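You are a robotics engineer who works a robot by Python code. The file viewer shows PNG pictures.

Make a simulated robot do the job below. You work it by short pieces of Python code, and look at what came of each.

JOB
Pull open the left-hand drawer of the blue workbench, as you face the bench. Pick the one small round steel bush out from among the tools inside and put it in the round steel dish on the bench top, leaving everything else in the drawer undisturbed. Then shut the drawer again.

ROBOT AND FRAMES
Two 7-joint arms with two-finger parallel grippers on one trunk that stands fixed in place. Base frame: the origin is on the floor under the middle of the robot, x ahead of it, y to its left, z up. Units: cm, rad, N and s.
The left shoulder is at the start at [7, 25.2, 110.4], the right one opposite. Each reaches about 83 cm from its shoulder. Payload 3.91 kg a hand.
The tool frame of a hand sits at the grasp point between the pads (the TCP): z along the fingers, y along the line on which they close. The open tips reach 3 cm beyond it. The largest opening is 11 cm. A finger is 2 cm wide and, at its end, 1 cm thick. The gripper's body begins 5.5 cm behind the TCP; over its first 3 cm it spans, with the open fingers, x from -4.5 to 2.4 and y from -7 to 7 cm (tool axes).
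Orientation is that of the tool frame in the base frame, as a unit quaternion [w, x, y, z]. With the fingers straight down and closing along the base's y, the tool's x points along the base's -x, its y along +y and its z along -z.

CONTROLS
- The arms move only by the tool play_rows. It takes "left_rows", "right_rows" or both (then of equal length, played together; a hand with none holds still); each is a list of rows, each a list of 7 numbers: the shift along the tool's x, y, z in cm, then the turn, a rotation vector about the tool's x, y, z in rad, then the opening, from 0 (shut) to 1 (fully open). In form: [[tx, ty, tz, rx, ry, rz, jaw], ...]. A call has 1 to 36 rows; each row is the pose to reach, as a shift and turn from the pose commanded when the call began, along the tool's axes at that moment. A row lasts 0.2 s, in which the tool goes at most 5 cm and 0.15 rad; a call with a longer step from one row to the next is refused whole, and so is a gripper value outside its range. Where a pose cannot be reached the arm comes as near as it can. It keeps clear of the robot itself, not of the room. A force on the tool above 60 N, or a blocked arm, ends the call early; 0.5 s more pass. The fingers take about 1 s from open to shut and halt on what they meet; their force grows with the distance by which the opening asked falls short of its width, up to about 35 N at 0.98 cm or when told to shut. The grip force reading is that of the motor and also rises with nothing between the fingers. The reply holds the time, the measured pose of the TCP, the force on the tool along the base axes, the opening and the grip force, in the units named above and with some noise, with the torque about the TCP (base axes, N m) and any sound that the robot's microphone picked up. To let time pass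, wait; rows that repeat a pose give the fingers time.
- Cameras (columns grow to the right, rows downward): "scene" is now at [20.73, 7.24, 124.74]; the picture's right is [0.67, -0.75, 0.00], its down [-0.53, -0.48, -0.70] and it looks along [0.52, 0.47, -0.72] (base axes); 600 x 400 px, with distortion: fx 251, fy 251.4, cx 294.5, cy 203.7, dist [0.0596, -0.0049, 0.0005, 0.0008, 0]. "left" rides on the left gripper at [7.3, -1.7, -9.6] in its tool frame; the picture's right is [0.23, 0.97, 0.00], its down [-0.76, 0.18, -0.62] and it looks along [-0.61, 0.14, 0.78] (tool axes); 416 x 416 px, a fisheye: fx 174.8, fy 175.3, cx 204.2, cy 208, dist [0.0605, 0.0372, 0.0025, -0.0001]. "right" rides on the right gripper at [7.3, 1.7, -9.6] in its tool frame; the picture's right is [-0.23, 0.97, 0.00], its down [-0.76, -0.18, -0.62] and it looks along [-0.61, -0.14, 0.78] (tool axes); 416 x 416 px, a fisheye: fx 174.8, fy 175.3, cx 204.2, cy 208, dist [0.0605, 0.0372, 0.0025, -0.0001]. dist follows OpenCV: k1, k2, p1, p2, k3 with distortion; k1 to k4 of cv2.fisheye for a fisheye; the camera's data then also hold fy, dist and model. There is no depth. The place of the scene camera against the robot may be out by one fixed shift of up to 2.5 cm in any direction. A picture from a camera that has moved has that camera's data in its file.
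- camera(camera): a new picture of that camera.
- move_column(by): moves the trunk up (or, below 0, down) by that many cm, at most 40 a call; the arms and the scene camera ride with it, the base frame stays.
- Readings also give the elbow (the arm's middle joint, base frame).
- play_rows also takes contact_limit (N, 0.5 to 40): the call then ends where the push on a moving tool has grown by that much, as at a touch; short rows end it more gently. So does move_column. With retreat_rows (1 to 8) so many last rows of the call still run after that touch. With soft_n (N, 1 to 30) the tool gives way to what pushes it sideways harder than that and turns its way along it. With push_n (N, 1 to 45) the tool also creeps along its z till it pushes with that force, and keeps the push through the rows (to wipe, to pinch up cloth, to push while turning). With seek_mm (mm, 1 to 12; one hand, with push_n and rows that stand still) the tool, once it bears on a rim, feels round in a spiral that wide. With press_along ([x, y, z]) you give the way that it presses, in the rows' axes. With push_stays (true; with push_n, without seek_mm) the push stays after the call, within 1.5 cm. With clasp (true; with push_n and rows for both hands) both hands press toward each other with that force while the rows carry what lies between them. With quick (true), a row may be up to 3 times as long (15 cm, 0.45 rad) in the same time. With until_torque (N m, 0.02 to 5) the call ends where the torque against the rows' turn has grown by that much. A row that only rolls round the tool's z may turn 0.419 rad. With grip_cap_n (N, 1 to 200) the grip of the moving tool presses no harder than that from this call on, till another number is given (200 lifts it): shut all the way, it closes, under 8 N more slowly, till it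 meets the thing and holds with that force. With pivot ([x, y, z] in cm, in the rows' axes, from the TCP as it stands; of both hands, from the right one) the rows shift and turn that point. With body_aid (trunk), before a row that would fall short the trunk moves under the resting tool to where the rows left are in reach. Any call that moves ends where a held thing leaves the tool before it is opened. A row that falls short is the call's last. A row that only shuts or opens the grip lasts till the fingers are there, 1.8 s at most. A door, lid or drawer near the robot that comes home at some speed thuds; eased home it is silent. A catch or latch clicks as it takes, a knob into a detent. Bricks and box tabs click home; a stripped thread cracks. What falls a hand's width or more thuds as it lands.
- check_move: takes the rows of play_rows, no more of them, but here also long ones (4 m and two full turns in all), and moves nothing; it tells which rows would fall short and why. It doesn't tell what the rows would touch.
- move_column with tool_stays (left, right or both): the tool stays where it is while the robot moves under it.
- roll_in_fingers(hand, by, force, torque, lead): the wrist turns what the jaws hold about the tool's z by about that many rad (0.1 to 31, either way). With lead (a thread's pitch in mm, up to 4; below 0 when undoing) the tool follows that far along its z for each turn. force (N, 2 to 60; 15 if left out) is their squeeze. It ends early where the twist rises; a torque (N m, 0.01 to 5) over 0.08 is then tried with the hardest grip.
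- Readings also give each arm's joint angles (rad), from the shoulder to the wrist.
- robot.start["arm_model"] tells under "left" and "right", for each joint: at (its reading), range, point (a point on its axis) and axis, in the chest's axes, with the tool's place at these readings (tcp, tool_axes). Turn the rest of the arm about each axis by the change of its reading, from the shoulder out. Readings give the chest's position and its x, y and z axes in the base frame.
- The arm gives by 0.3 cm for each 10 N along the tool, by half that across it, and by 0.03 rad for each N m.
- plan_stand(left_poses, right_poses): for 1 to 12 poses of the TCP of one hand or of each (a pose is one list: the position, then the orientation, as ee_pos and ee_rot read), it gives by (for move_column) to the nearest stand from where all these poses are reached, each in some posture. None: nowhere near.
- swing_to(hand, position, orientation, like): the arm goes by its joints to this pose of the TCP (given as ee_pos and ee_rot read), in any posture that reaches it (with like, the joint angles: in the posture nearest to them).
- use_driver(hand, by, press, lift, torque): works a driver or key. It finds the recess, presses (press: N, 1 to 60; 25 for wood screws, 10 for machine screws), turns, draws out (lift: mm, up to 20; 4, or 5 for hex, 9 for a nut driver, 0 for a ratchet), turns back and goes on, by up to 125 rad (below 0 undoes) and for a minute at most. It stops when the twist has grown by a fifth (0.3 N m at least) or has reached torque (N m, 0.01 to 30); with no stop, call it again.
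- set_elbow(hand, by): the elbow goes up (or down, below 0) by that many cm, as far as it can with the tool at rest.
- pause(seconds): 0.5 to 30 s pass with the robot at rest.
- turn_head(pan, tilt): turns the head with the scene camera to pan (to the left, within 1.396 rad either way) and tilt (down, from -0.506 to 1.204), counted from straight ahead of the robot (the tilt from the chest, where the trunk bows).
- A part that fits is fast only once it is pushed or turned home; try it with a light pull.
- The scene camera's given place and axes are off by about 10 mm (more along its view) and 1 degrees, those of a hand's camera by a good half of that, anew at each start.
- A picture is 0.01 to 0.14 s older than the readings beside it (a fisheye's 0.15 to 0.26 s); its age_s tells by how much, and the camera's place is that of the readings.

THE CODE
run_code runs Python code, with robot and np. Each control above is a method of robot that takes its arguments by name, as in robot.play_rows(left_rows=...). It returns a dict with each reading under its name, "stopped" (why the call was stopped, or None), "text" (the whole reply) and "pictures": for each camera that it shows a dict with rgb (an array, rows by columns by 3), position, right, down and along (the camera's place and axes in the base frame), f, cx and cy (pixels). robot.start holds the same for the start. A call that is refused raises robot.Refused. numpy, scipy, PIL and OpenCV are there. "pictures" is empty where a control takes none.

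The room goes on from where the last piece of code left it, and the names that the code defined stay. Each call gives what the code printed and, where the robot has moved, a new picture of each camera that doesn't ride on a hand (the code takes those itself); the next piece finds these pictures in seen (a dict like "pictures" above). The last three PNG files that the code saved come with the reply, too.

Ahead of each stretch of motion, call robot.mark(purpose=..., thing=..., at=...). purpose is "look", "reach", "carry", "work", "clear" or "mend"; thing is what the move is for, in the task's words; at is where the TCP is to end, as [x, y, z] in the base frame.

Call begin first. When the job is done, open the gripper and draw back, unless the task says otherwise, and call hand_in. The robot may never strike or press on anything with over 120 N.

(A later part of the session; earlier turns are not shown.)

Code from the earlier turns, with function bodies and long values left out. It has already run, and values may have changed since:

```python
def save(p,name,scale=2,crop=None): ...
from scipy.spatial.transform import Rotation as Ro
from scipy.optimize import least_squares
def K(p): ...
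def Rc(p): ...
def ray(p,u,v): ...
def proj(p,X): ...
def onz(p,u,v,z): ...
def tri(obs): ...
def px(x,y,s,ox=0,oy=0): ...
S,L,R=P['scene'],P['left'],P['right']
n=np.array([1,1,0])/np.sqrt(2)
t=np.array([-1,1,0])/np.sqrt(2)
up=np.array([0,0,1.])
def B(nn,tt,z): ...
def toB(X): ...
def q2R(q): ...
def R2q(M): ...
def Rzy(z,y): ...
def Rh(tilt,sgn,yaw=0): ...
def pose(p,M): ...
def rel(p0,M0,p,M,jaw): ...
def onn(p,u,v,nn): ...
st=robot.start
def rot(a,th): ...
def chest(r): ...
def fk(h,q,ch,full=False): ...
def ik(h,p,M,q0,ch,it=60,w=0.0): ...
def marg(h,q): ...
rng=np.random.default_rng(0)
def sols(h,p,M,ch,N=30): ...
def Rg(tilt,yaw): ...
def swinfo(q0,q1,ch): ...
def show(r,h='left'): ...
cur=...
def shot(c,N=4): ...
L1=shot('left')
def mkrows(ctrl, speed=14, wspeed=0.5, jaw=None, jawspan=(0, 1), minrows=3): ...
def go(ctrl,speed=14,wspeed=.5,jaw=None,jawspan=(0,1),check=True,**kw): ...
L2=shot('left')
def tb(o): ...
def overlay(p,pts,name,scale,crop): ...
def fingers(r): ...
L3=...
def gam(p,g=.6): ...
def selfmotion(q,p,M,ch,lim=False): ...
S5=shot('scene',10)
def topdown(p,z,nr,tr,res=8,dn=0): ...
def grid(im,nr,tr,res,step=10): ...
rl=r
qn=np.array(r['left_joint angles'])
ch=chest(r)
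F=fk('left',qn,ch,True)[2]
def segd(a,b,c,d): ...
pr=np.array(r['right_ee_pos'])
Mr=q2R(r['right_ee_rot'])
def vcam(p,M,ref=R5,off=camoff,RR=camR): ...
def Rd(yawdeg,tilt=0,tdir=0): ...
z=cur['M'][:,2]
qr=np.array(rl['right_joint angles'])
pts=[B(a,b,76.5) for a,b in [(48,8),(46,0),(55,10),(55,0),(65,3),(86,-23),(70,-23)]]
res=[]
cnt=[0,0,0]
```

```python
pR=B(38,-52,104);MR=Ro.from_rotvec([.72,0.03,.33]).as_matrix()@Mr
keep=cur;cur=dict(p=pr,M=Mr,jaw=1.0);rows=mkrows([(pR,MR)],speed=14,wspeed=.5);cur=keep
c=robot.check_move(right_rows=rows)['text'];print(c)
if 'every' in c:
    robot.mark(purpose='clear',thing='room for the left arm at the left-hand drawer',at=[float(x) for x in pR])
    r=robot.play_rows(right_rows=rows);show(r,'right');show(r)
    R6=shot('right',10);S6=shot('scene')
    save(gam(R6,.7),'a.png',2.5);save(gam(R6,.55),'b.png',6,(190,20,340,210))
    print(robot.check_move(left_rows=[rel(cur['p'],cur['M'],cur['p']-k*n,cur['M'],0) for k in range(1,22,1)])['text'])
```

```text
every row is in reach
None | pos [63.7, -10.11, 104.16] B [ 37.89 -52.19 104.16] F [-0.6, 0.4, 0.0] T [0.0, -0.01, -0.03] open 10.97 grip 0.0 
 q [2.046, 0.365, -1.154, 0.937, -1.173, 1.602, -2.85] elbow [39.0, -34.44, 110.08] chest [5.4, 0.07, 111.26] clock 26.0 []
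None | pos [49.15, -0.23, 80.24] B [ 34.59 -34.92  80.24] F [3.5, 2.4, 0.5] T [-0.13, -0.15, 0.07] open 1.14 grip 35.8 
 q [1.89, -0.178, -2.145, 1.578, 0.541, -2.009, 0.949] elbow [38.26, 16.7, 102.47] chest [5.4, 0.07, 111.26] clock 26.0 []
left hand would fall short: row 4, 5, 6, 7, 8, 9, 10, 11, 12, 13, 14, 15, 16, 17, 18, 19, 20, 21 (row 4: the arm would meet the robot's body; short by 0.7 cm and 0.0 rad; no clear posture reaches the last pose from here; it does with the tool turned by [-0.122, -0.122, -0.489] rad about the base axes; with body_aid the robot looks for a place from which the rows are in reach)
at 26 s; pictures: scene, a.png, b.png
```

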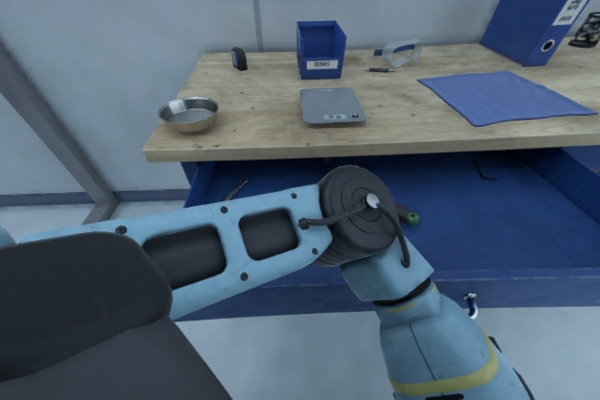

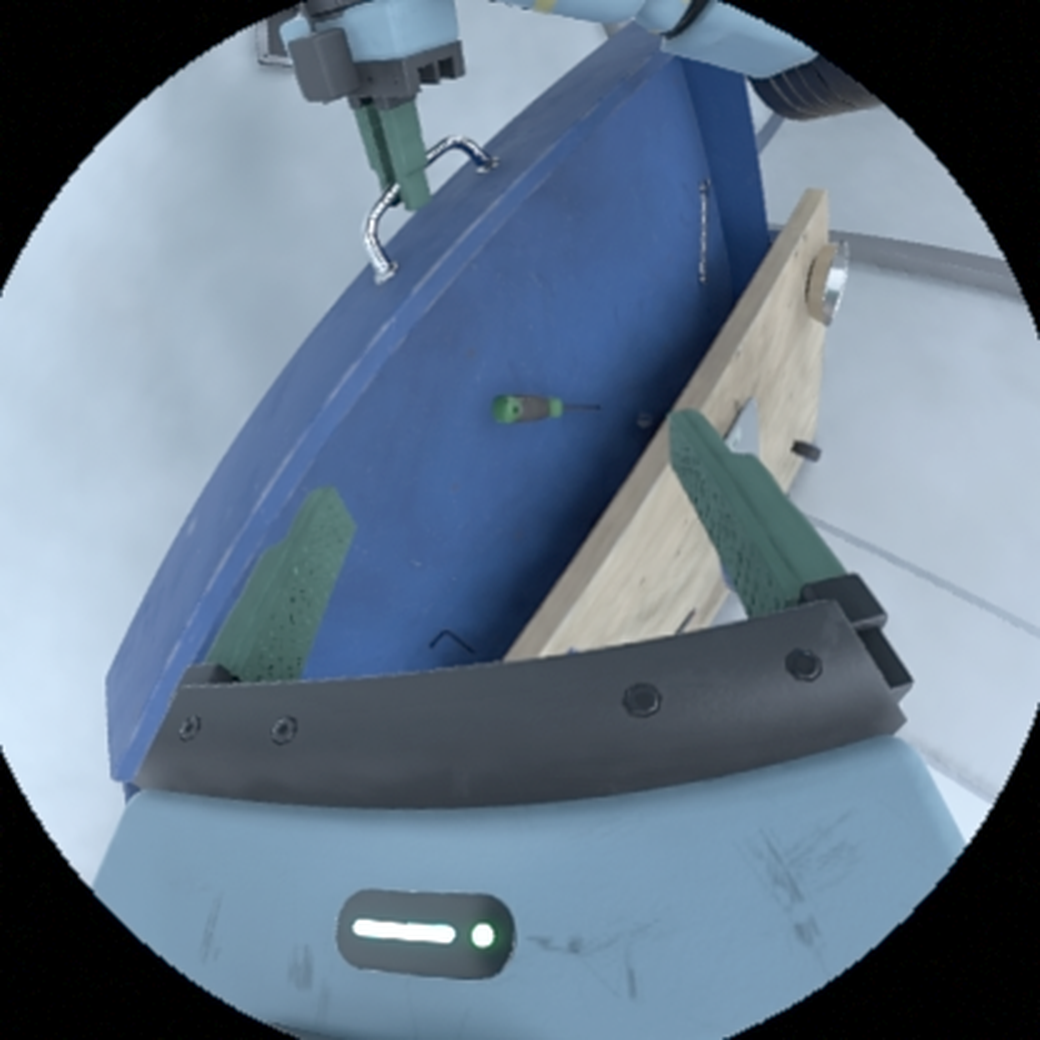

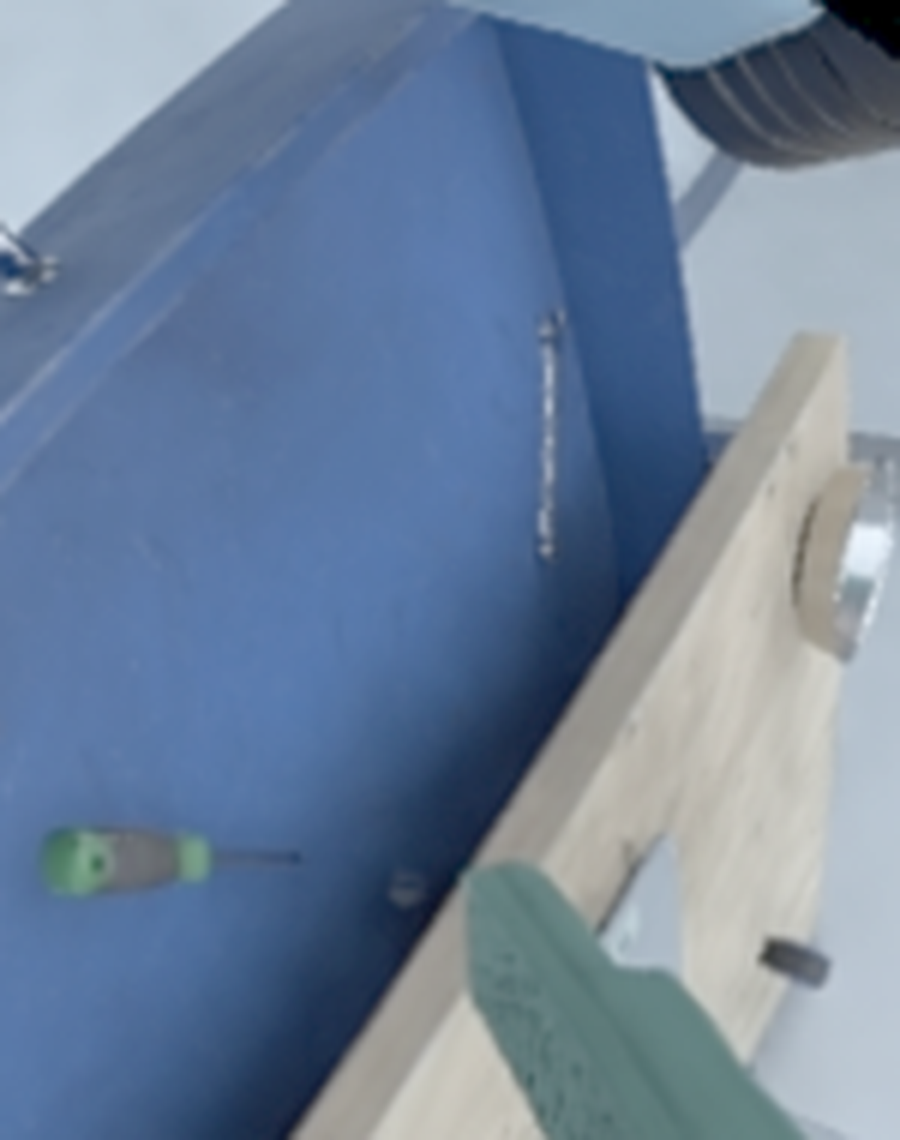

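```python
print('bush',tb([(S5,*px(815,400,2.5)),(R6,*px(407,888,6,190,20))]))
print('ring',tb([(S5,*px(610,453,2.5)),(R6,*px(546,550,6,190,20))]))
print('sd',tb([(S5,*px(1033,541,2.5)),(R6,*px(97,863,6,190,20))]))
print('hex',tb([(S5,*px(1238,449,2.5)),(R6,*px(432,645,2.5))]))
print('knot3',tb([(S5,*px(770,361,2.5)),(R6,*px(634,729,6,190,20))]))
save(gam(R6,.45),'a.png',24,(243,155,273,181))
ch=chest(r)
def armclr(q,front):
    pp,MM,F,_=fk('left',q,ch,True);u=np.linspace(0,1,25)[:,None]
    A=np.array([toB(x) for x in np.vstack([F[1]+(F[3]-F[1])*u,F[3]+(F[5]-F[3])*u])])
    return np.hypot(np.maximum(front-A[:,0],0),np.maximum(A[:,2]-86.2,0)).min()
bar=cur['p']+0.8*cur['M'][:,2]
def pullpath(tilt,yaw,D=18,turn=12):
    out=[]
    for k in range(1,D+1):
        f=min(1,k/turn);M=Rg(20+(tilt-20)*f,-15+(yaw+15)*f);out.append((bar-k*n-0.8*M[:,2],M))
    return out
for tilt in [20,35,50,65]:
  for yaw in [-15,-30,-45]:
    pa=pullpath(tilt,yaw);q=qn.copy();cl=[]
    for k,(p,M) in enumerate(pa): q,e=ik('left',p,M,q,ch);cl.append(armclr(q,39.3-k-1))
    c=robot.check_move(left_rows=[rel(cur['p'],cur['M'],p,M,0) for p,M in pa])['text']
    print(tilt,yaw,q.round(2),round(e,3),round(min(cl),1),c if 'every' in c else c[c.find('('):][:90])
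```

```text
bush (array([ 85.58, -23.2 ,  76.37]), [0.41, 0.41])
ring (array([77.8 ,  2.49, 75.46]), [0.29, 0.29])
sd (array([ 59.18, -40.52,  78.47]), [0.02, 0.02])
hex (array([ 72.46, -68.78,  77.34]), [0.02, 0.02])
knot3 (array([ 73.04, -15.7 ,  90.56]), [0.24, 0.24])
20 -15 [ 1.81 -0.4  -2.1   1.52  0.61 -2.01  0.99] 0.261 8.2 (row 4: the arm would meet the robot's body; short by 0.5 cm and 0.0 rad; no clear posture
20 -30 [ 1.74 -0.4  -2.13  1.58  0.34 -2.01  0.91] 0.152 6.9 (row 6: the arm would meet the robot's body; short by 0.6 cm and 0.017 rad; no clear postu
20 -45 [ 1.78 -0.4  -2.23  1.71  0.19 -2.01  0.95] 0.045 6.6 (row 14: the arm would meet the robot's body; short by 0.6 cm and 0.0 rad; another posture
35 -15 [ 1.81 -0.4  -1.99  1.56  0.72 -2.01  1.06] 0.107 10.4 (row 9: the arm would meet the robot's body; short by 0.5 cm and 0.017 rad; no clear postu
35 -30 [ 1.79 -0.4  -2.05  1.67  0.5  -2.01  1.07] 0.015 9.5 (row 15: the arm would meet the robot's body; short by 1.0 cm and 0.0 rad; another posture
35 -45 [ 1.83 -0.35 -2.16  1.81  0.3  -1.93  1.13] 0.0 8.1 every row is in reach
50 -15 [ 1.74 -0.36 -1.84  1.59  0.73 -1.98  1.05] 0.0 11.0 (row 17: the arm would meet the robot's body; short by 0.7 cm and 0.0 rad; the last pose i
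50 -30 [ 1.78 -0.29 -1.93  1.78  0.54 -1.89  1.13] 0.0 10.1 every row is in reach
50 -45 [ 1.81 -0.23 -2.05  1.91  0.29 -1.79  1.21] 0.0 8.3 every row is in reach
65 -15 [ 1.74 -0.23 -1.72  1.69  0.8  -1.83  1.06] 0.0 11.8 every row is in reach
65 -30 [ 1.76 -0.16 -1.83  1.87  0.58 -1.72  1.16] 0.0 10.6 every row is in reach
65 -45 [ 1.77 -0.1  -1.95  1.98  0.29 -1.63  1.27] 0.0 8.4 every row is in reach
at 26 s; pictures: scene, a.png
```

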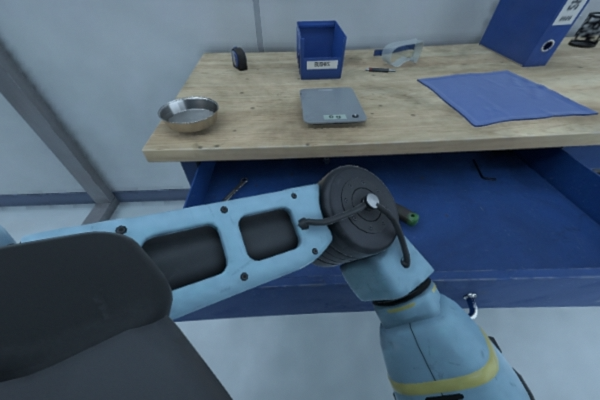

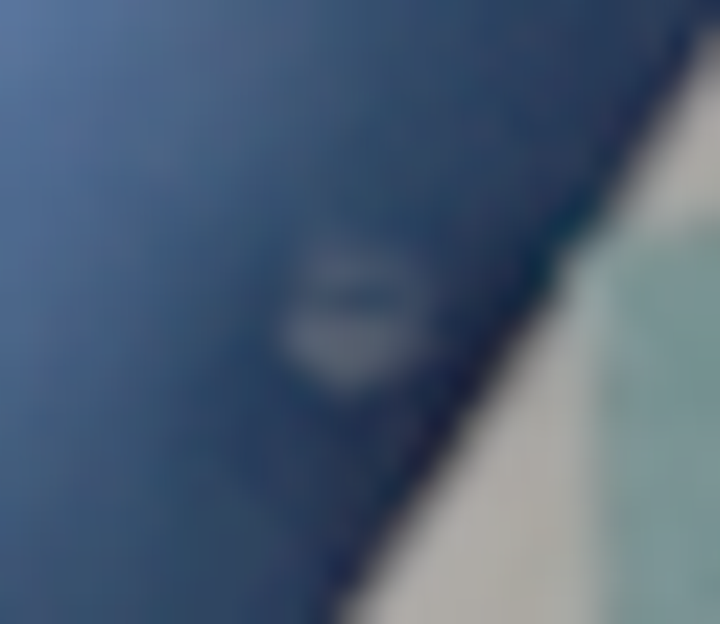

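```python
D=17.;N=34;rows=[]
for i in range(1,N+1):
    k=D*i/N;f=min(1,k/14);M=Rg(20+30*f,-15-15*f);p=bar-k*n-0.8*M[:,2];rows.append(rel(cur['p'],cur['M'],p,M,0))
c=robot.check_move(left_rows=rows)['text'];print(c)
if 'every' in c:
    robot.mark(purpose='work',thing='left-hand drawer',at=[float(x) for x in p])
    r=robot.play_rows(left_rows=rows,contact_limit=9,grip_cap_n=20);show(r);print(r['text'][:250])
    cur['p']=np.array(r['left_ee_pos']);cur['M']=q2R(r['left_ee_rot'])
    R7=shot('right',8);S7=shot('scene',8);L7=shot('left')
    save(gam(R7,.7),'a.png',2.5);save(gam(S7,.7),'b.png',2.5);save(L7,'c.png',2)
```

```text
every row is in reach
stopped in row 26 (left hand): the force on the tool changed by as much as was asked; the commanded pose now lies on the row's line, as far along as the tool got | pos [40.89, -8.22, 80.47] B [ 23.1  -34.73  80.47] F [0.4, -0.4, 0.0] T [-0.11, -0.08, 0.17] open 1.15 grip 21.4 
 q [1.822, -0.176, -1.95, 1.801, 0.525, -1.888, 1.075] elbow [38.21, 16.82, 101.02] chest [5.37, 0.08, 111.29] clock 31.6 []
clock: 31.6
left_ee_pos: [40.89, -8.22, 80.47]
left_ee_rot: [0.347, 0.42, 0.797, 0.263]
left_contact_force: [0.4, -0.4, 0.0]
left_wrist_torque: [-0.11, -0.08, 0.17]
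left_opening: 1.15
left_finger_force: 21.4
left_joint angles: [1.822, -0.176, -1.95,
at 32 s; pictures: scene, a.png, b.png, c.png
```

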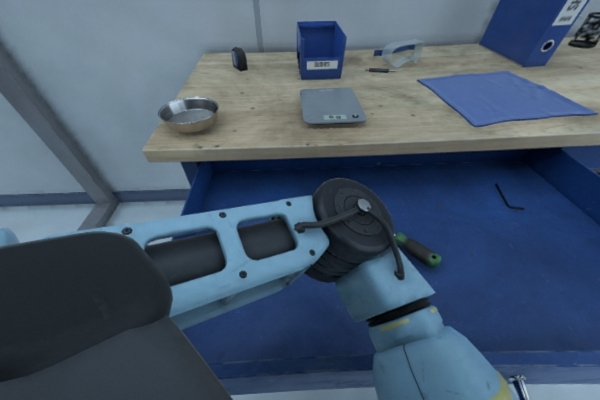

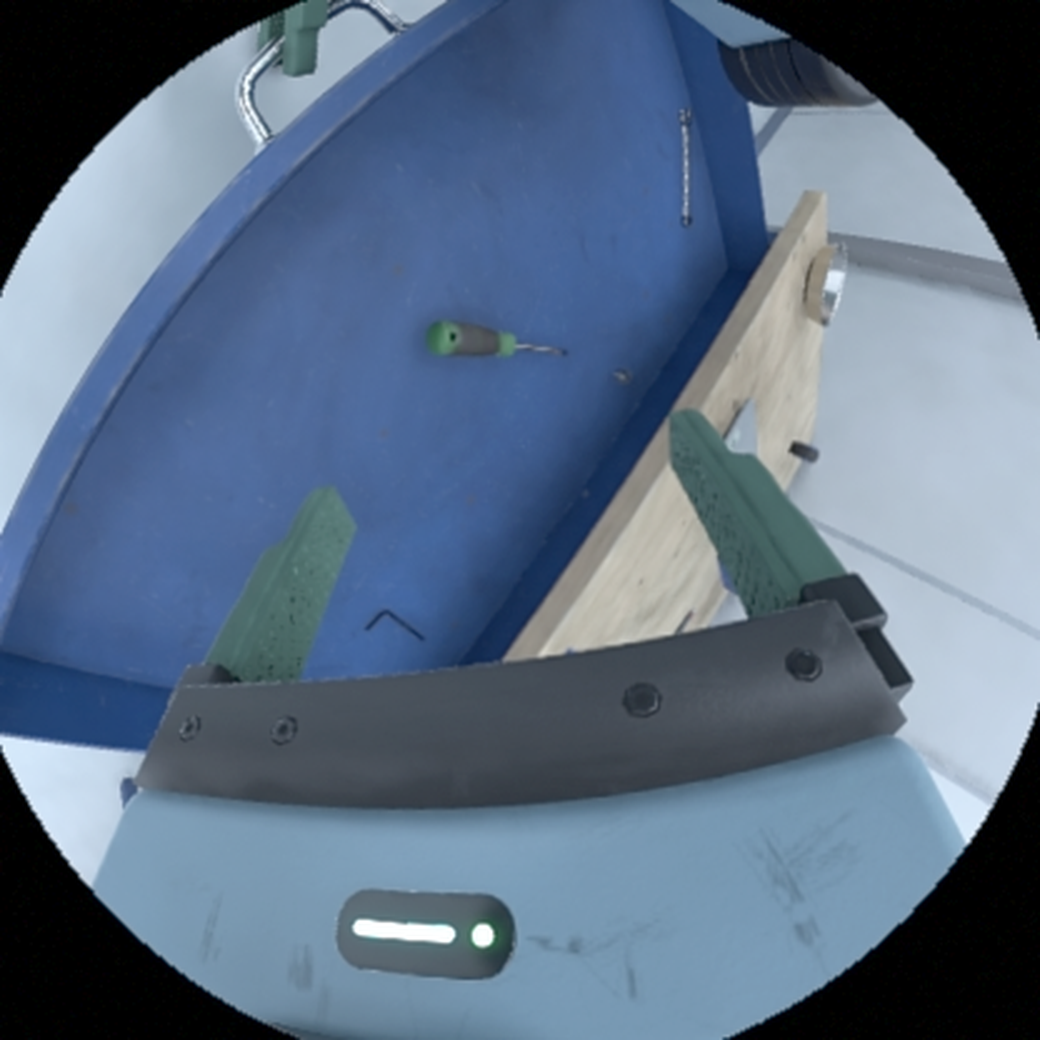

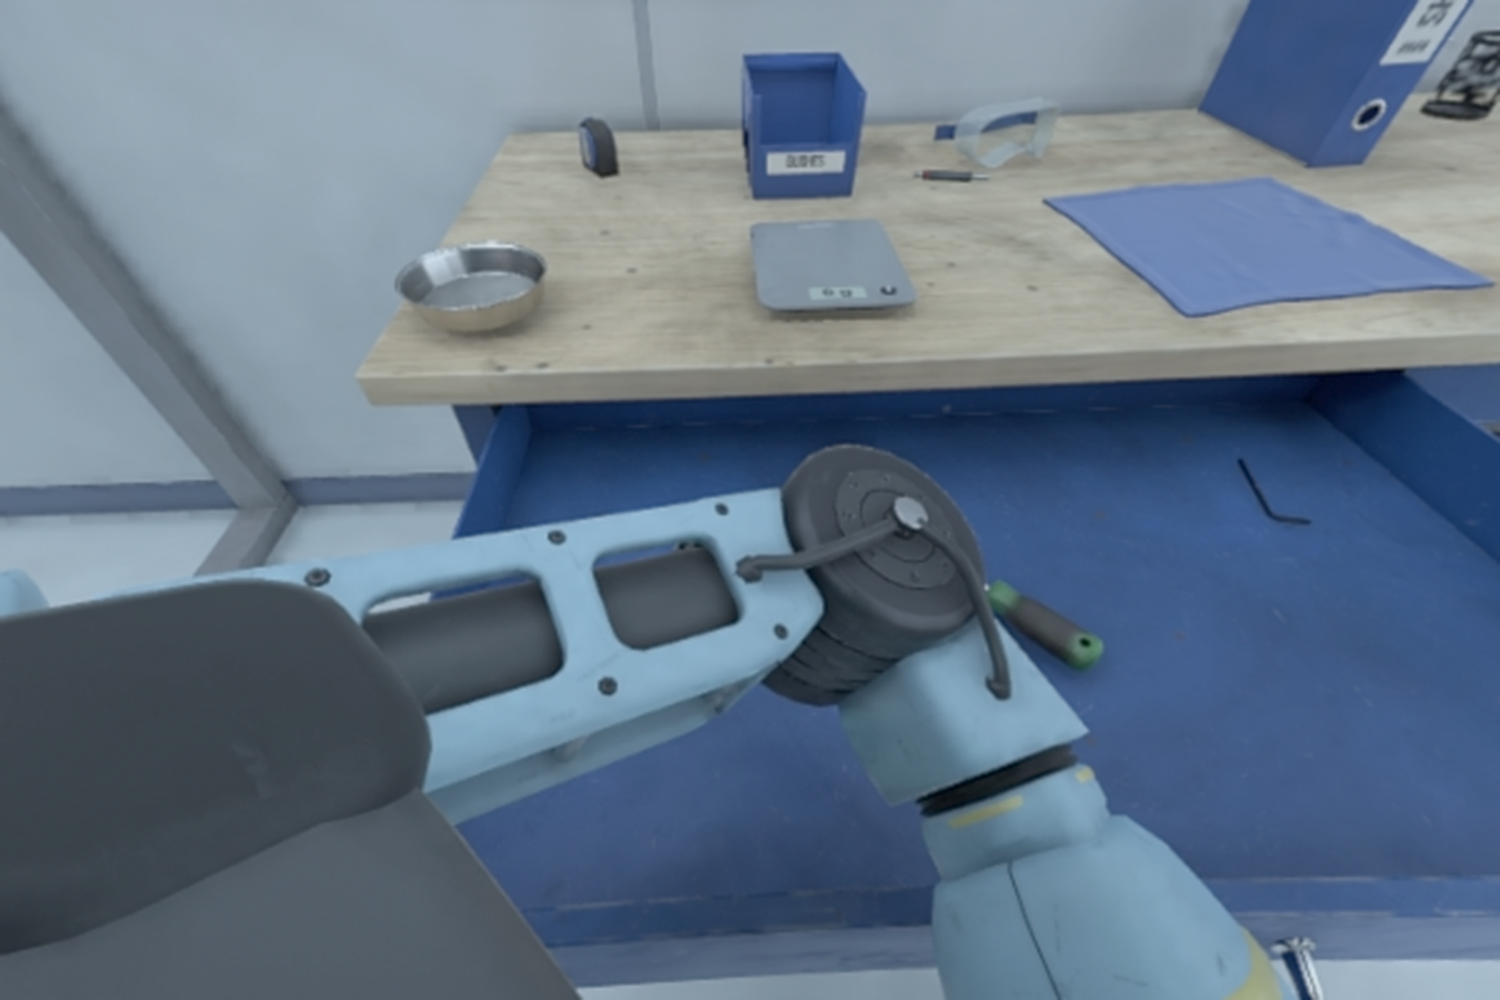

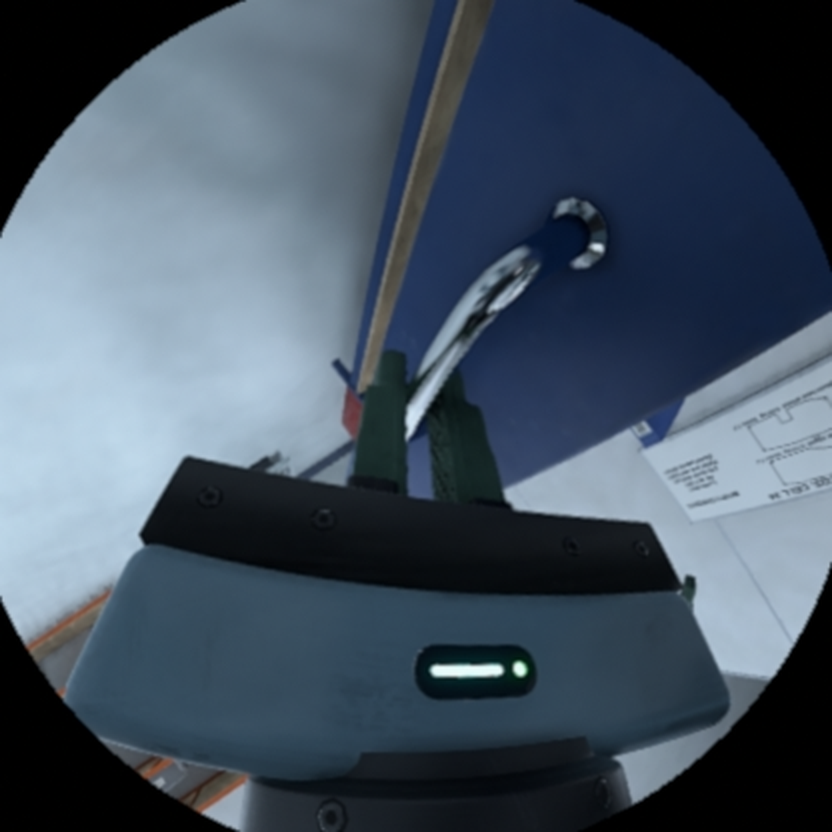

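```python
G_open=cur['p'].copy();M_open=cur['M'].copy();q_open=np.array(r['left_joint angles'])
save(gam(R7,.55),'a.png',24,(234,137,264,163))
for zz in [75,76,77]:
    print(zz,'bush',toB(onz(R6,*px(407,888,6,190,20),zz)),toB(onz(R7,*px(622,376,2.5),zz)),'tip',toB(onz(R6,*px(601,407,2.5),zz)),toB(onz(R7,*px(567,353,2.5),zz)),'back',toB(onz(S7,*px(800,421,2.5),zz)),toB(onz(R7,*px(622,420,2.5),zz)))
print('hex',tb([(S7,*px(1309,521,2.5)),(R7,*px(367,628,2.5))]),tb([(S7,*px(1241,460,2.5)),(R7,*px(423,638,2.5))]))
print('back left',tb([(S7,*px(531,430,2.5)),(R7,*px(727,268,2.5))]))
print('sd',tb([(S7,*px(1085,642,2.5)),(R7,*px(452,337,2.5))]))
save(gam(R6,.6),'b.png',8,(90,0,210,100))
MP=Rd(45,45,45);PB=B(73.5,-23,78.5)
z=cur['M'][:,2]
way=[(cur['p']-4*z,cur['M']),(B(21,-29,91),Rg(45,-40)),(B(38,-24,94),Rd(10,42,20)),(PB-12*MP[:,2],MP),(PB,MP)]
print(robot.check_move(left_rows=[rel(cur['p'],cur['M'],p,M,.35) for p,M in way])['text'])
q=q_open
for p,M in way: q,e=ik('left',p,M,q,ch);print(q.round(2),round(e,4),toB(fk('left',q,ch,True)[2][3]))
```

```text
75 bush [ 87.001 -22.291  75.   ] [ 74.979 -22.913  75.   ] tip [ 75.426 -28.72   75.   ] [ 63.382 -29.187  75.   ] back [ 83.663 -21.152  75.   ] [ 81.312 -26.577  75.   ]
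76 bush [ 85.411 -23.124  76.   ] [ 73.709 -23.729  76.   ] tip [ 74.151 -29.378  76.   ] [ 62.428 -29.832  76.   ] back [ 82.38  -20.918  76.   ] [ 79.869 -27.293  76.   ]
77 bush [ 83.822 -23.957  77.   ] [ 72.439 -24.545  77.   ] tip [ 72.876 -30.036  77.   ] [ 61.474 -30.477  77.   ] back [ 81.097 -20.684  77.   ] [ 78.427 -28.009  77.   ]
hex (array([ 61.65, -69.39,  76.74]), [0.15, 0.15]) (array([ 71.01, -68.57,  76.6 ]), [0.25, 0.25])
back left (array([83.57, 12.93, 74.52]), [0.42, 0.42])
sd (array([ 47.9 , -40.55,  78.16]), [0.09, 0.09])
every row is in reach
[ 1.83 -0.22 -1.91  1.88  0.57 -2.01  1.1 ] 0.0 [ 37.465 -15.858 101.174]
[ 2.11 -0.15 -1.9   2.24  0.65 -2.    1.27] 0.0001 [ 40.262 -15.744 110.144]
[ 2.08  0.4  -1.64  2.3   0.92 -1.96  1.97] 0.0 [ 52.671  -2.389 109.921]
[ 1.99  0.69 -1.73  1.69  0.71 -1.59  1.88] 0.0 [ 55.644   6.879 107.043]
[ 1.86  0.63 -1.77  1.29  0.64 -1.26  1.78] 0.0 [ 54.684   5.246 103.179]
at 32 s; pictures: scene, a.png, b.png
```

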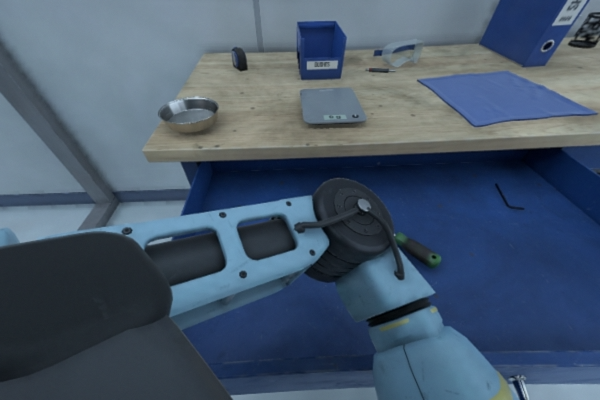

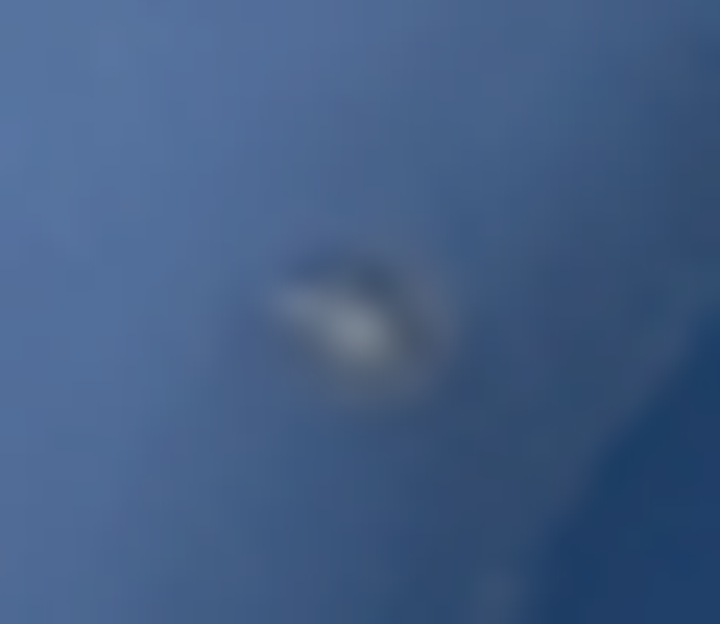

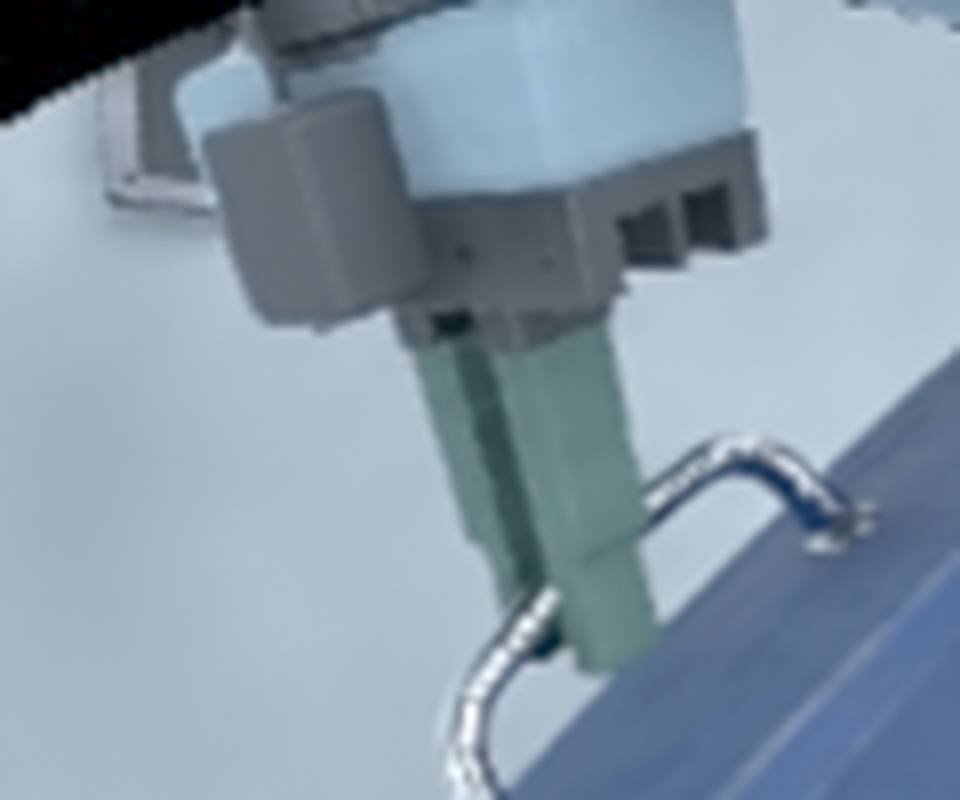

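```python
def handpts(o):
    P=[[sx,sy*(o/2+1),3] for sx in(-1,1) for sy in(-1,1)]+[[sx,sy*(o/2+1.5),zz] for sx in(-1,1) for sy in(-1,1) for zz in(0,-3)]
    P+=[[sx*2.4,sy,zz] for sx in(-1,1) for sy in(-7,-3.5,0,3.5,7) for zz in(-5.5,-11)]
    P+=[[-4.5,sy*2,zz] for sy in(-1,1) for zz in(-5.5,-7,-8.5,-10.5)]
    P+=[[7.3+a,-1.7+b,-9.6+c] for a in(-1,2.5) for b in(-2,2) for c in(-3,1.2)]
    return np.array(P,float)
def boxd(X,lo,hi): return np.linalg.norm(np.maximum(np.maximum(np.array(lo)-X,X-np.array(hi)),0),axis=1).min()
TB=np.array([n,t,up])
def rowposes(rows): return [(cur['p']+cur['M']@np.array(w[:3]),cur['M']@Ro.from_rotvec(w[3:6]).as_matrix(),w[6]*11) for w in rows]
def audit(rows,front=27.7,step=1):
    for i,(p,M,o) in enumerate(rowposes(rows)):
        X=(p+handpts(o)@M.T)@TB.T
        if i%step==0 or i==len(rows)-1: print(i,toB(p).round(1),'front %.1f top %.1f floor %.1f'%(boxd(X,(front,-87,73.5),(front+2,14,86.2)),boxd(X,(74,-190,85.8),(150,24,90)),X[:,2].min()-75.3))
MP=Rd(37,43,37);PB=B(73.5,-23,78.5)
pre=PB-13*MP[:,2]
cur['jaw']=.27
ctrl=[(cur['p']-8*z,cur['M']),(B(17,-28,97),Rg(50,-38)),(B(32,-22,99),Rd(0,38,15)),(PB-24*MP[:,2],MP),(pre,MP)]
rows=mkrows(ctrl,speed=15,wspeed=.55,jaw=.5,jawspan=(.4,.9))
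audit(rows);print(robot.check_move(left_rows=rows)['text'])
```

```text
0 [ 22.8 -34.5  80.8] front 0.9 top 47.5 floor 1.5
1 [ 22.  -33.9  81.8] front 1.7 top 48.2 floor 2.5
2 [ 21.  -32.8  83.7] front 2.7 top 49.1 floor 4.4
3 [ 20.4 -31.5  86.2] front 3.3 top 49.6 floor 6.9
4 [ 20.8 -30.2  88.7] front 3.4 top 49.2 floor 9.4
5 [ 22.1 -28.8  90.9] front 4.1 top 48.0 floor 11.7
6 [ 23.9 -27.7  92.5] front 4.5 top 46.2 floor 13.4
7 [ 26.1 -26.8  93.7] front 4.1 top 44.2 floor 14.6
8 [ 28.4 -25.9  94.5] front 4.6 top 41.9 floor 15.5
9 [ 30.9 -25.2  95.1] front 5.4 top 39.4 floor 16.2
10 [ 33.5 -24.5  95.5] front 6.7 top 36.7 floor 16.6
11 [ 36.3 -23.9  95.7] front 8.2 top 33.9 floor 16.8
12 [ 39.2 -23.4  95.7] front 7.9 top 31.1 floor 16.9
13 [ 42.  -22.9  95.6] front 7.9 top 28.3 floor 16.9
14 [ 44.8 -22.5  95.3] front 8.1 top 25.5 floor 16.7
15 [ 47.7 -22.2  94.9] front 8.9 top 22.7 floor 16.4
16 [ 50.5 -21.9  94.4] front 10.4 top 19.9 floor 15.9
17 [ 53.3 -21.7  93.7] front 12.2 top 17.2 floor 15.3
18 [ 56.  -21.6  92.9] front 13.5 top 14.4 floor 14.6
19 [ 58.7 -21.5  91.9] front 15.2 top 11.8 floor 13.6
20 [ 61.3 -21.5  90.6] front 16.9 top 9.3 floor 12.4
21 [ 63.3 -21.6  89.3] front 18.3 top 7.4 floor 11.1
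22 [ 64.4 -21.7  88.3] front 19.1 top 6.3 floor 10.2
23 [ 64.7 -21.8  88. ] front 19.4 top 6.0 floor 9.8
every row is in reach
at 32 s; pictures: scene
```

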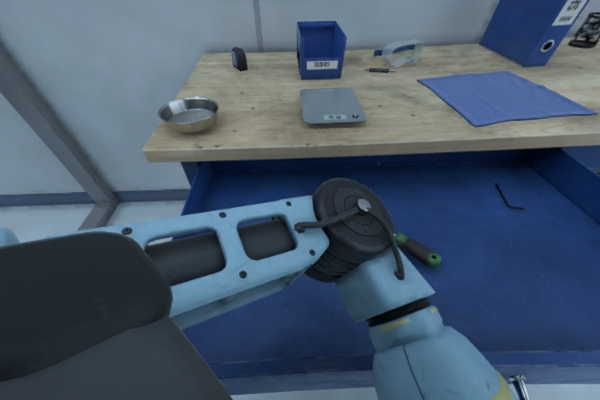

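```python
robot.mark(purpose='clear',thing='handle of the left-hand drawer',at=[float(x) for x in cur['p']])
r=robot.play_rows(left_rows=[[0,0,0,0,0,0,.27]]);show(r)
robot.mark(purpose='reach',thing='small round steel bush',at=[float(x) for x in PB])
cur['p']=np.array(r['left_ee_pos']);cur['M']=q2R(r['left_ee_rot'])
r=go(ctrl,speed=15,wspeed=.55,jaw=.5,jawspan=(.4,.9))
r8=r
R8=shot('right',8);S8=shot('scene',8);L8=shot('left',8)
save(gam(R8,.7),'a.png',2.5);save(gam(L8,.7),'b.png',2.5)
u,v=proj(L8,B(74.5,-23,76.3))[0].astype(int);print(u,v);save(gam(L8,.55),'c.png',14,(u-30,v-30,u+30,v+30))
```

```text
None | pos [40.86, -8.24, 80.49] B [ 23.07 -34.72  80.49] F [0.6, -0.5, 0.0] T [0.03, 0.01, 0.01] open 2.98 grip 0.1 
 q [1.826, -0.175, -1.95, 1.805, 0.529, -1.883, 1.065] elbow [37.62, 16.91, 100.81] chest [5.32, 0.02, 111.44] clock 32.4 []
None | pos [61.14, 30.44, 87.84] B [ 64.76 -21.71  87.84] F [-0.5, -0.6, -0.8] T [-0.03, 0.0, 0.0] open 5.5 grip 0.0 
 q [2.288, 0.721, -2.108, 1.796, 0.866, -1.323, 1.937] elbow [33.47, 45.09, 114.25] chest [5.32, 0.02, 111.42] clock 37.6 []
205 136
at 38 s; pictures: scene, a.png, b.png, c.png
```

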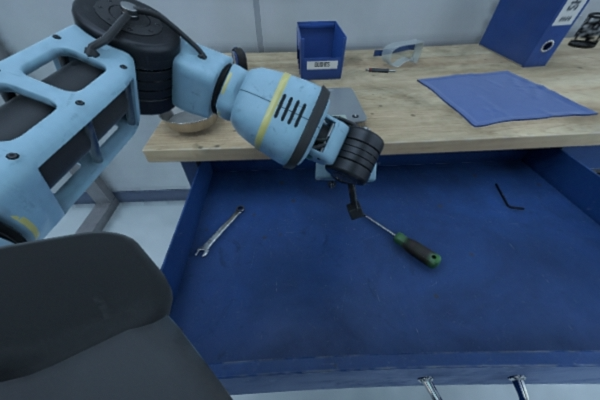

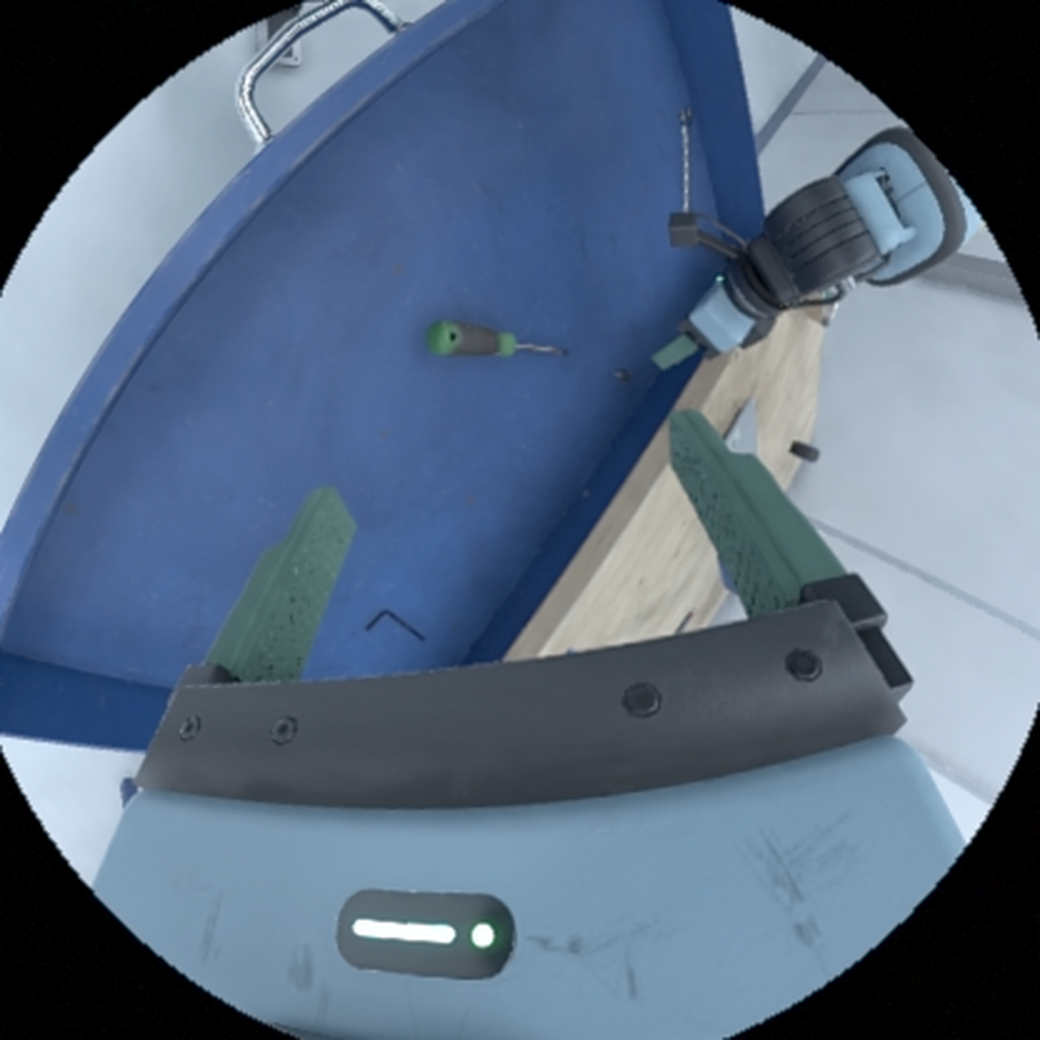

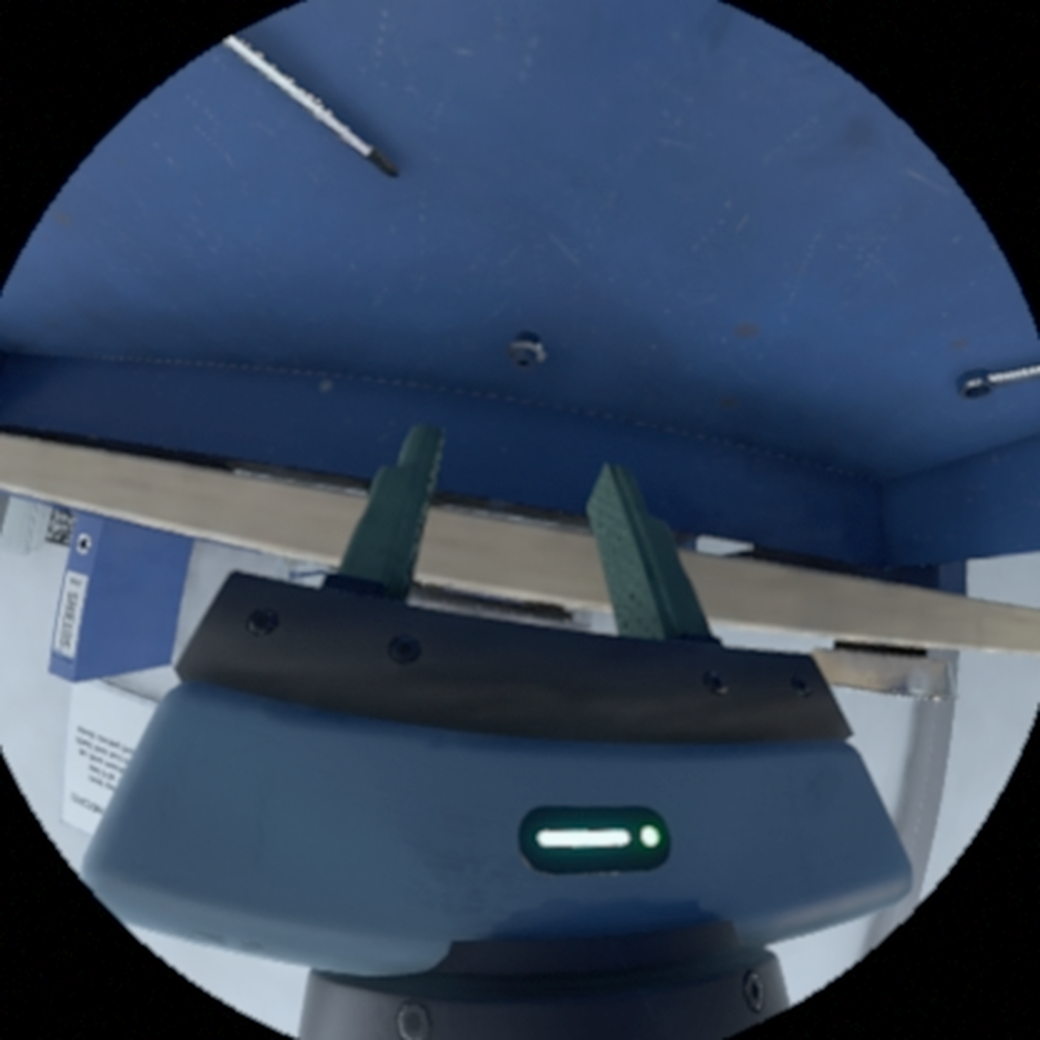

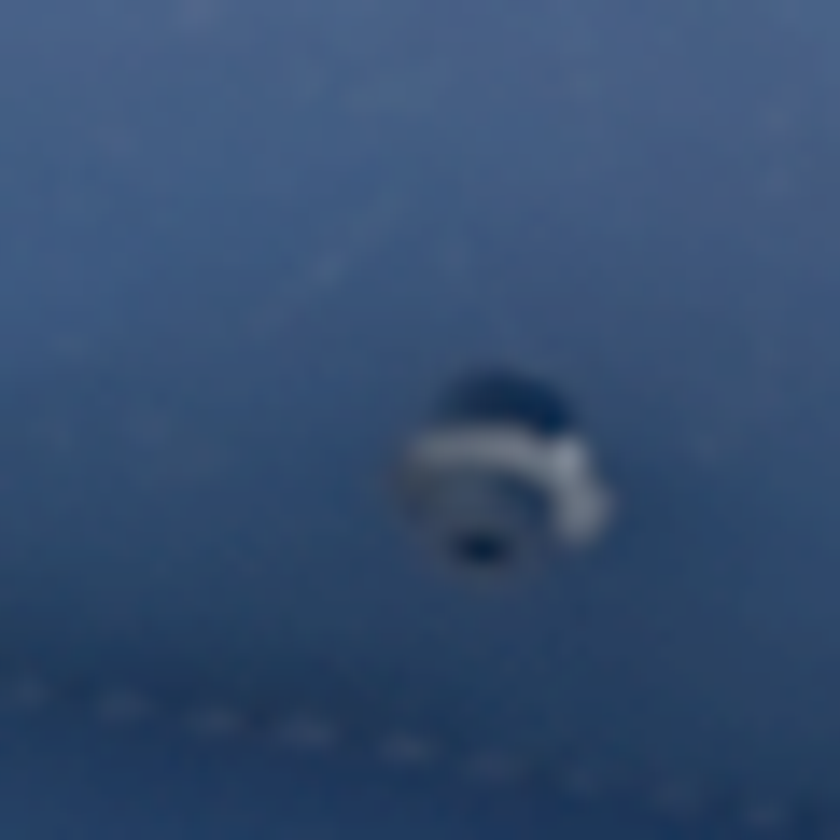

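```python
OB={
'corner':[('s',S,px(358,376,2.5)),('l',L,px(641,295,2)),('r',R6,px(843,337,6,190,20))],
'k1':[('s',S,px(500,368,2.5)),('l',L,px(529,356,2)),('r',R6,px(791,451,6,190,20))],
'k2':[('s',S,px(541,366,2.5)),('l',L,px(495,375,2)),('r',R6,px(769,488,6,190,20))],
'k3':[('s',S,px(770,361,2.5)),('l',L,px(327,454,2)),('r',R,px(731,364,2)),('l',L1,px(609,258,2)),('r',R6,px(634,729,6,190,20))],
'shelf':[('s',S,px(586,672,2.5)),('l',L,px(475,251,2)),('r',R,px(640,175,2))],
'mount':[('l',L1,px(466,230,10,195,130)),('l',L2,px(479,181,2)),('l',L3,px(512,200,2)),('s',S,px(250,228,8,320,135))],
'spot':[('l',L1,px(553,28,10,195,130)),('l',L2,px(516,74,2)),('l',L3,px(574,38,2))],
'label':[('s',S,px(805,162,2.5)),('r',R,px(775,505,2)),('l',L1,px(686,300,2))],
'tip':[('l',L8,px(397,175,2.5)),('r',R8,px(567,353,2.5))],
'bush':[('l',L8,px(497,485,14,175,106)),('r',R7,px(362,325,24,234,137))],
'ring':[('l',L8,px(972,384,2.5)),('r',R7,px(686,220,2.5)),('s',S8,px(241,209,1))],
'wspot':[('l',L8,px(325,385,2.5)),('r',R8,px(585,494,2.5)),('s',S7,px(946,408,2.5))],
'BL':[('l',L8,px(884,481,2.5)),('r',R7,px(727,268,2.5)),('s',S7,px(531,430,2.5))],
'hex1':[('s',S7,px(1309,521,2.5)),('r',R7,px(367,628,2.5))],
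'hex2':[('s',S7,px(1241,460,2.5)),('r',R7,px(423,638,2.5))],
'sd':[('s',S7,px(1085,642,2.5)),('r',R7,px(452,337,2.5))],
}
def corr(p,c):
    q=dict(p);A=Rc(p);q['position']=p['position']+A@c[:3];A=A@Ro.from_rotvec(c[3:6]).as_matrix();q['right'],q['down'],q['along']=A.T;return q
Ml0=q2R(st['left_ee_rot']);pl0=np.array(st['left_ee_pos'])
FT=[((1,-2.27),px(318,135,6,130,150)),((1,2.27),px(645,207,6,130,150)),((-1,2.27),px(605,300,6,130,150)),((1,-5.5),px(298,102,4,70,140)),((-1,-5.5),px(293,180,4,70,140)),((1,5.5),px(802,210,4,70,140)),((-1,5.5),px(767,272,4,70,140))]
FR=[((1,-5.49),px(332,486,2.5)),((-1,-5.49),px(356,526,2.5)),((1,5.49),px(669,414,2.5)),((-1,5.49),px(669,463,2.5))]
Mr0=q2R(st['right_ee_rot']);pr0=np.array(st['right_ee_pos'])
def bundle():
    names=list(OB)
    X0=np.array([tri([(p,*uv) for c,p,uv in OB[k]])[0] for k in names])
    def f(x):
        C=dict(s=x[0:6],l=x[6:12],r=x[12:18]);w,ln=x[18:20];X=x[20:].reshape(-1,3);o=[]
        for k,Xi in zip(names,X):
            for c,p,uv in OB[k]: o+=list((proj(corr(p,C[c]),Xi)[0]-uv)/.6)
        for (sx,y),uv in FT: o+=list((proj(corr(L,C['l']),pl0+Ml0@[sx*w,y,ln])[0]-uv)/.8)
        for (sx,y),uv in FR: o+=list((proj(corr(R,C['r']),pr0+Mr0@[sx*w,y,ln])[0]-uv)/.8)
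        o+=list(x[0:3]/1)+list(x[3:6]/.015)+list(x[6:9]/.5)+list(x[9:12]/.01)+list(x[12:15]/.5)+list(x[15:18]/.01)+[(w-.9)/.1,(ln-3)/.15]
        return np.array(o)
    s=least_squares(f,np.r_[np.zeros(18),.9,3,X0.ravel()],loss='soft_l1');x=s.x
    sd=np.sqrt(np.diag(np.linalg.inv(s.jac.T@s.jac)))
    print(x[:6],x[6:12],x[12:18],x[18:20],'rms',np.sqrt(np.mean(s.fun**2)))
    for i,k in enumerate(names): print(k,toB(x[20+3*i:23+3*i]).round(2),sd[20+3*i:23+3*i].round(2))
    return dict(s=x[0:6],l=x[6:12],r=x[12:18]),dict(zip(names,x[20:].reshape(-1,3)))
CC,PT=bundle()
L8c=corr(L8,CC['l']);Sc=corr(S7,CC['s'])
zt=np.mean([PT[k][2] for k in('k1','k2','k3')])
ne=toB(onz(Sc,*px(800,364,2.5),zt))[0];print('top',zt,'edge n',ne,'lower edge',toB(onn(Sc,*px(800,393,2.5),ne)),toB(onn(L8c,*px(515,516,2.5),ne)))
print('sizes',[np.linalg.norm(ray(L8c,*px(*a,14,175,106))-ray(L8c,*px(*b,14,175,106)))*np.linalg.norm(PT['bush']-L8c['position']) for a,b in [((388,470),(615,505)),((435,400),(578,420)),((505,365),(478,592))]])
```

```text
[-0.421 -0.16   0.512  0.001 -0.008  0.002] [-0.518  0.042 -0.314  0.011  0.014  0.001] [ 0.596 -0.481  0.571 -0.005  0.002  0.007] [0.904 2.815] rms 0.6622339462489056
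corner [73.84 24.58 89.98] [0.17 0.35 0.35]
k1 [74.32 11.39 90.25] [0.17 0.22 0.29]
k2 [74.55  7.45 90.2 ] [0.18 0.2  0.27]
k3 [ 74.19 -14.95  90.11] [0.2  0.16 0.18]
shelf [80.45 15.65 22.96] [0.43 0.79 1.54]
mount [ 79.38 -28.45  79.94] [0.27 0.16 0.1 ]
spot [ 79.36 -23.26  79.81] [0.2  0.22 0.11]
label [113.95 -22.94  95.4 ] [0.79 0.59 0.29]
tip [ 64.31 -28.55  75.17] [0.24 0.13 0.27]
bush [ 75.62 -22.5   75.64] [0.37 0.4  0.35]
ring [67.47  3.25 75.19] [0.16 0.29 0.27]
wspot [ 84.45 -38.75  75.7 ] [0.39 0.23 0.24]
BL [84.71 14.05 74.49] [0.2  0.47 0.32]
hex1 [ 63.   -69.14  75.67] [0.64 0.21 0.53]
hex2 [ 72.52 -68.32  75.58] [0.72 0.25 0.52]
sd [ 48.69 -39.71  77.79] [0.19 0.19 0.29]
top 90.18617430354588 edge n 73.43239405751427 lower edge [ 73.432 -18.045  86.769] [ 73.432 -21.63   86.216]
sizes [np.float64(2.4839977558160053), np.float64(1.5529362214638094), np.float64(2.4738332730388333)]
at 38 s; pictures: none, as the robot has not moved
```

```python
MP=Rd(39,49,39)
bush=PT['bush'].copy()
PB=bush-MP@np.array([.45,0,2.45]);print(toB(PB))
def handpts(o):
    P=[[sx,sy*(o/2+1),3] for sx in(-1,1) for sy in(-1,1)]+[[sx,sy*(o/2+1.5),zz] for sx in(-1,1) for sy in(-1,1) for zz in(0,-3)]
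    P+=[[sx*2.4,sy,zz] for sx in(-1,1) for sy in(-7,-3.5,0,3.5,7) for zz in(-5.5,-8,-11)]
    P+=[[-4.5,sy*2,zz] for sy in(-1,1) for zz in(-5.5,-6.2,-7,-8.5,-10.5)]
    P+=[[7.9+a,-1.8+b,-10.4+c] for a in(-1.5,1.5) for b in(-1.5,1.5) for c in(-1.5,1.5)]
    return np.array(P,float)
def audit(rows,front=27.7,step=1):
    for i,(p,M,o) in enumerate(rowposes(rows)):
        X=(p+handpts(o)@M.T)@TB.T
        if i%step==0 or i==len(rows)-1: print(i,toB(p).round(1),'front %.1f top %.1f floor %.1f'%(boxd(X,(front,-87,73.5),(front+2,14,86.2)),boxd(X,(73.4,-190,86.1),(150,24.6,90.2)),X[:,2].min()-74.7))
audit(mkrows([(PB,MP)],speed=8),step=2)
robot.mark(purpose='reach',thing='small round steel bush',at=[float(x) for x in PB])
r=go([(PB-9*MP[:,2],MP),(PB-3.5*MP[:,2],MP)],speed=8,jaw=.45)
r9=r
R9=shot('right',8);L9=shot('left',8)
save(gam(R9,.6),'a.png',8,(210,90,330,200));save(gam(L9,.7),'b.png',2.5)
u,v=proj(corr(L9,CC['l']),bush)[0];print(u,v)
overlay(corr(gam(L9,.55),CC['l']),[bush]+fingers(r),'c.png',9,(160,130,270,220))
```

```text
[ 74.073 -22.335  77.588]
0 [ 64.9 -21.8  87.8] front 20.3 top 5.2 floor 10.2
2 [ 66.3 -21.9  86.3] front 21.3 top 4.1 floor 8.7
4 [ 68.4 -22.   84. ] front 23.3 top 4.0 floor 6.4
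6 [ 70.4 -22.1  81.6] front 25.3 top 3.6 floor 4.2
8 [ 72.5 -22.2  79.3] front 27.4 top 1.7 floor 1.9
10 [ 73.9 -22.3  77.8] front 28.8 top 1.3 floor 0.4
11 [ 74.1 -22.3  77.6] front 29.0 top 1.3 floor 0.2
None | pos [66.06, 35.08, 79.81] B [ 71.52 -21.91  79.81] F [-0.3, 0.1, 0.7] T [0.0, -0.01, -0.01] open 4.91 grip 0.0 
 q [2.087, 0.635, -2.159, 1.48, 0.672, -1.152, 2.002] elbow [35.23, 42.97, 109.07] chest [5.19, 0.0, 111.55] clock 39.9 []
206.83133724858274 167.9334064227667
at 40 s; pictures: scene, a.png, b.png, c.png
```

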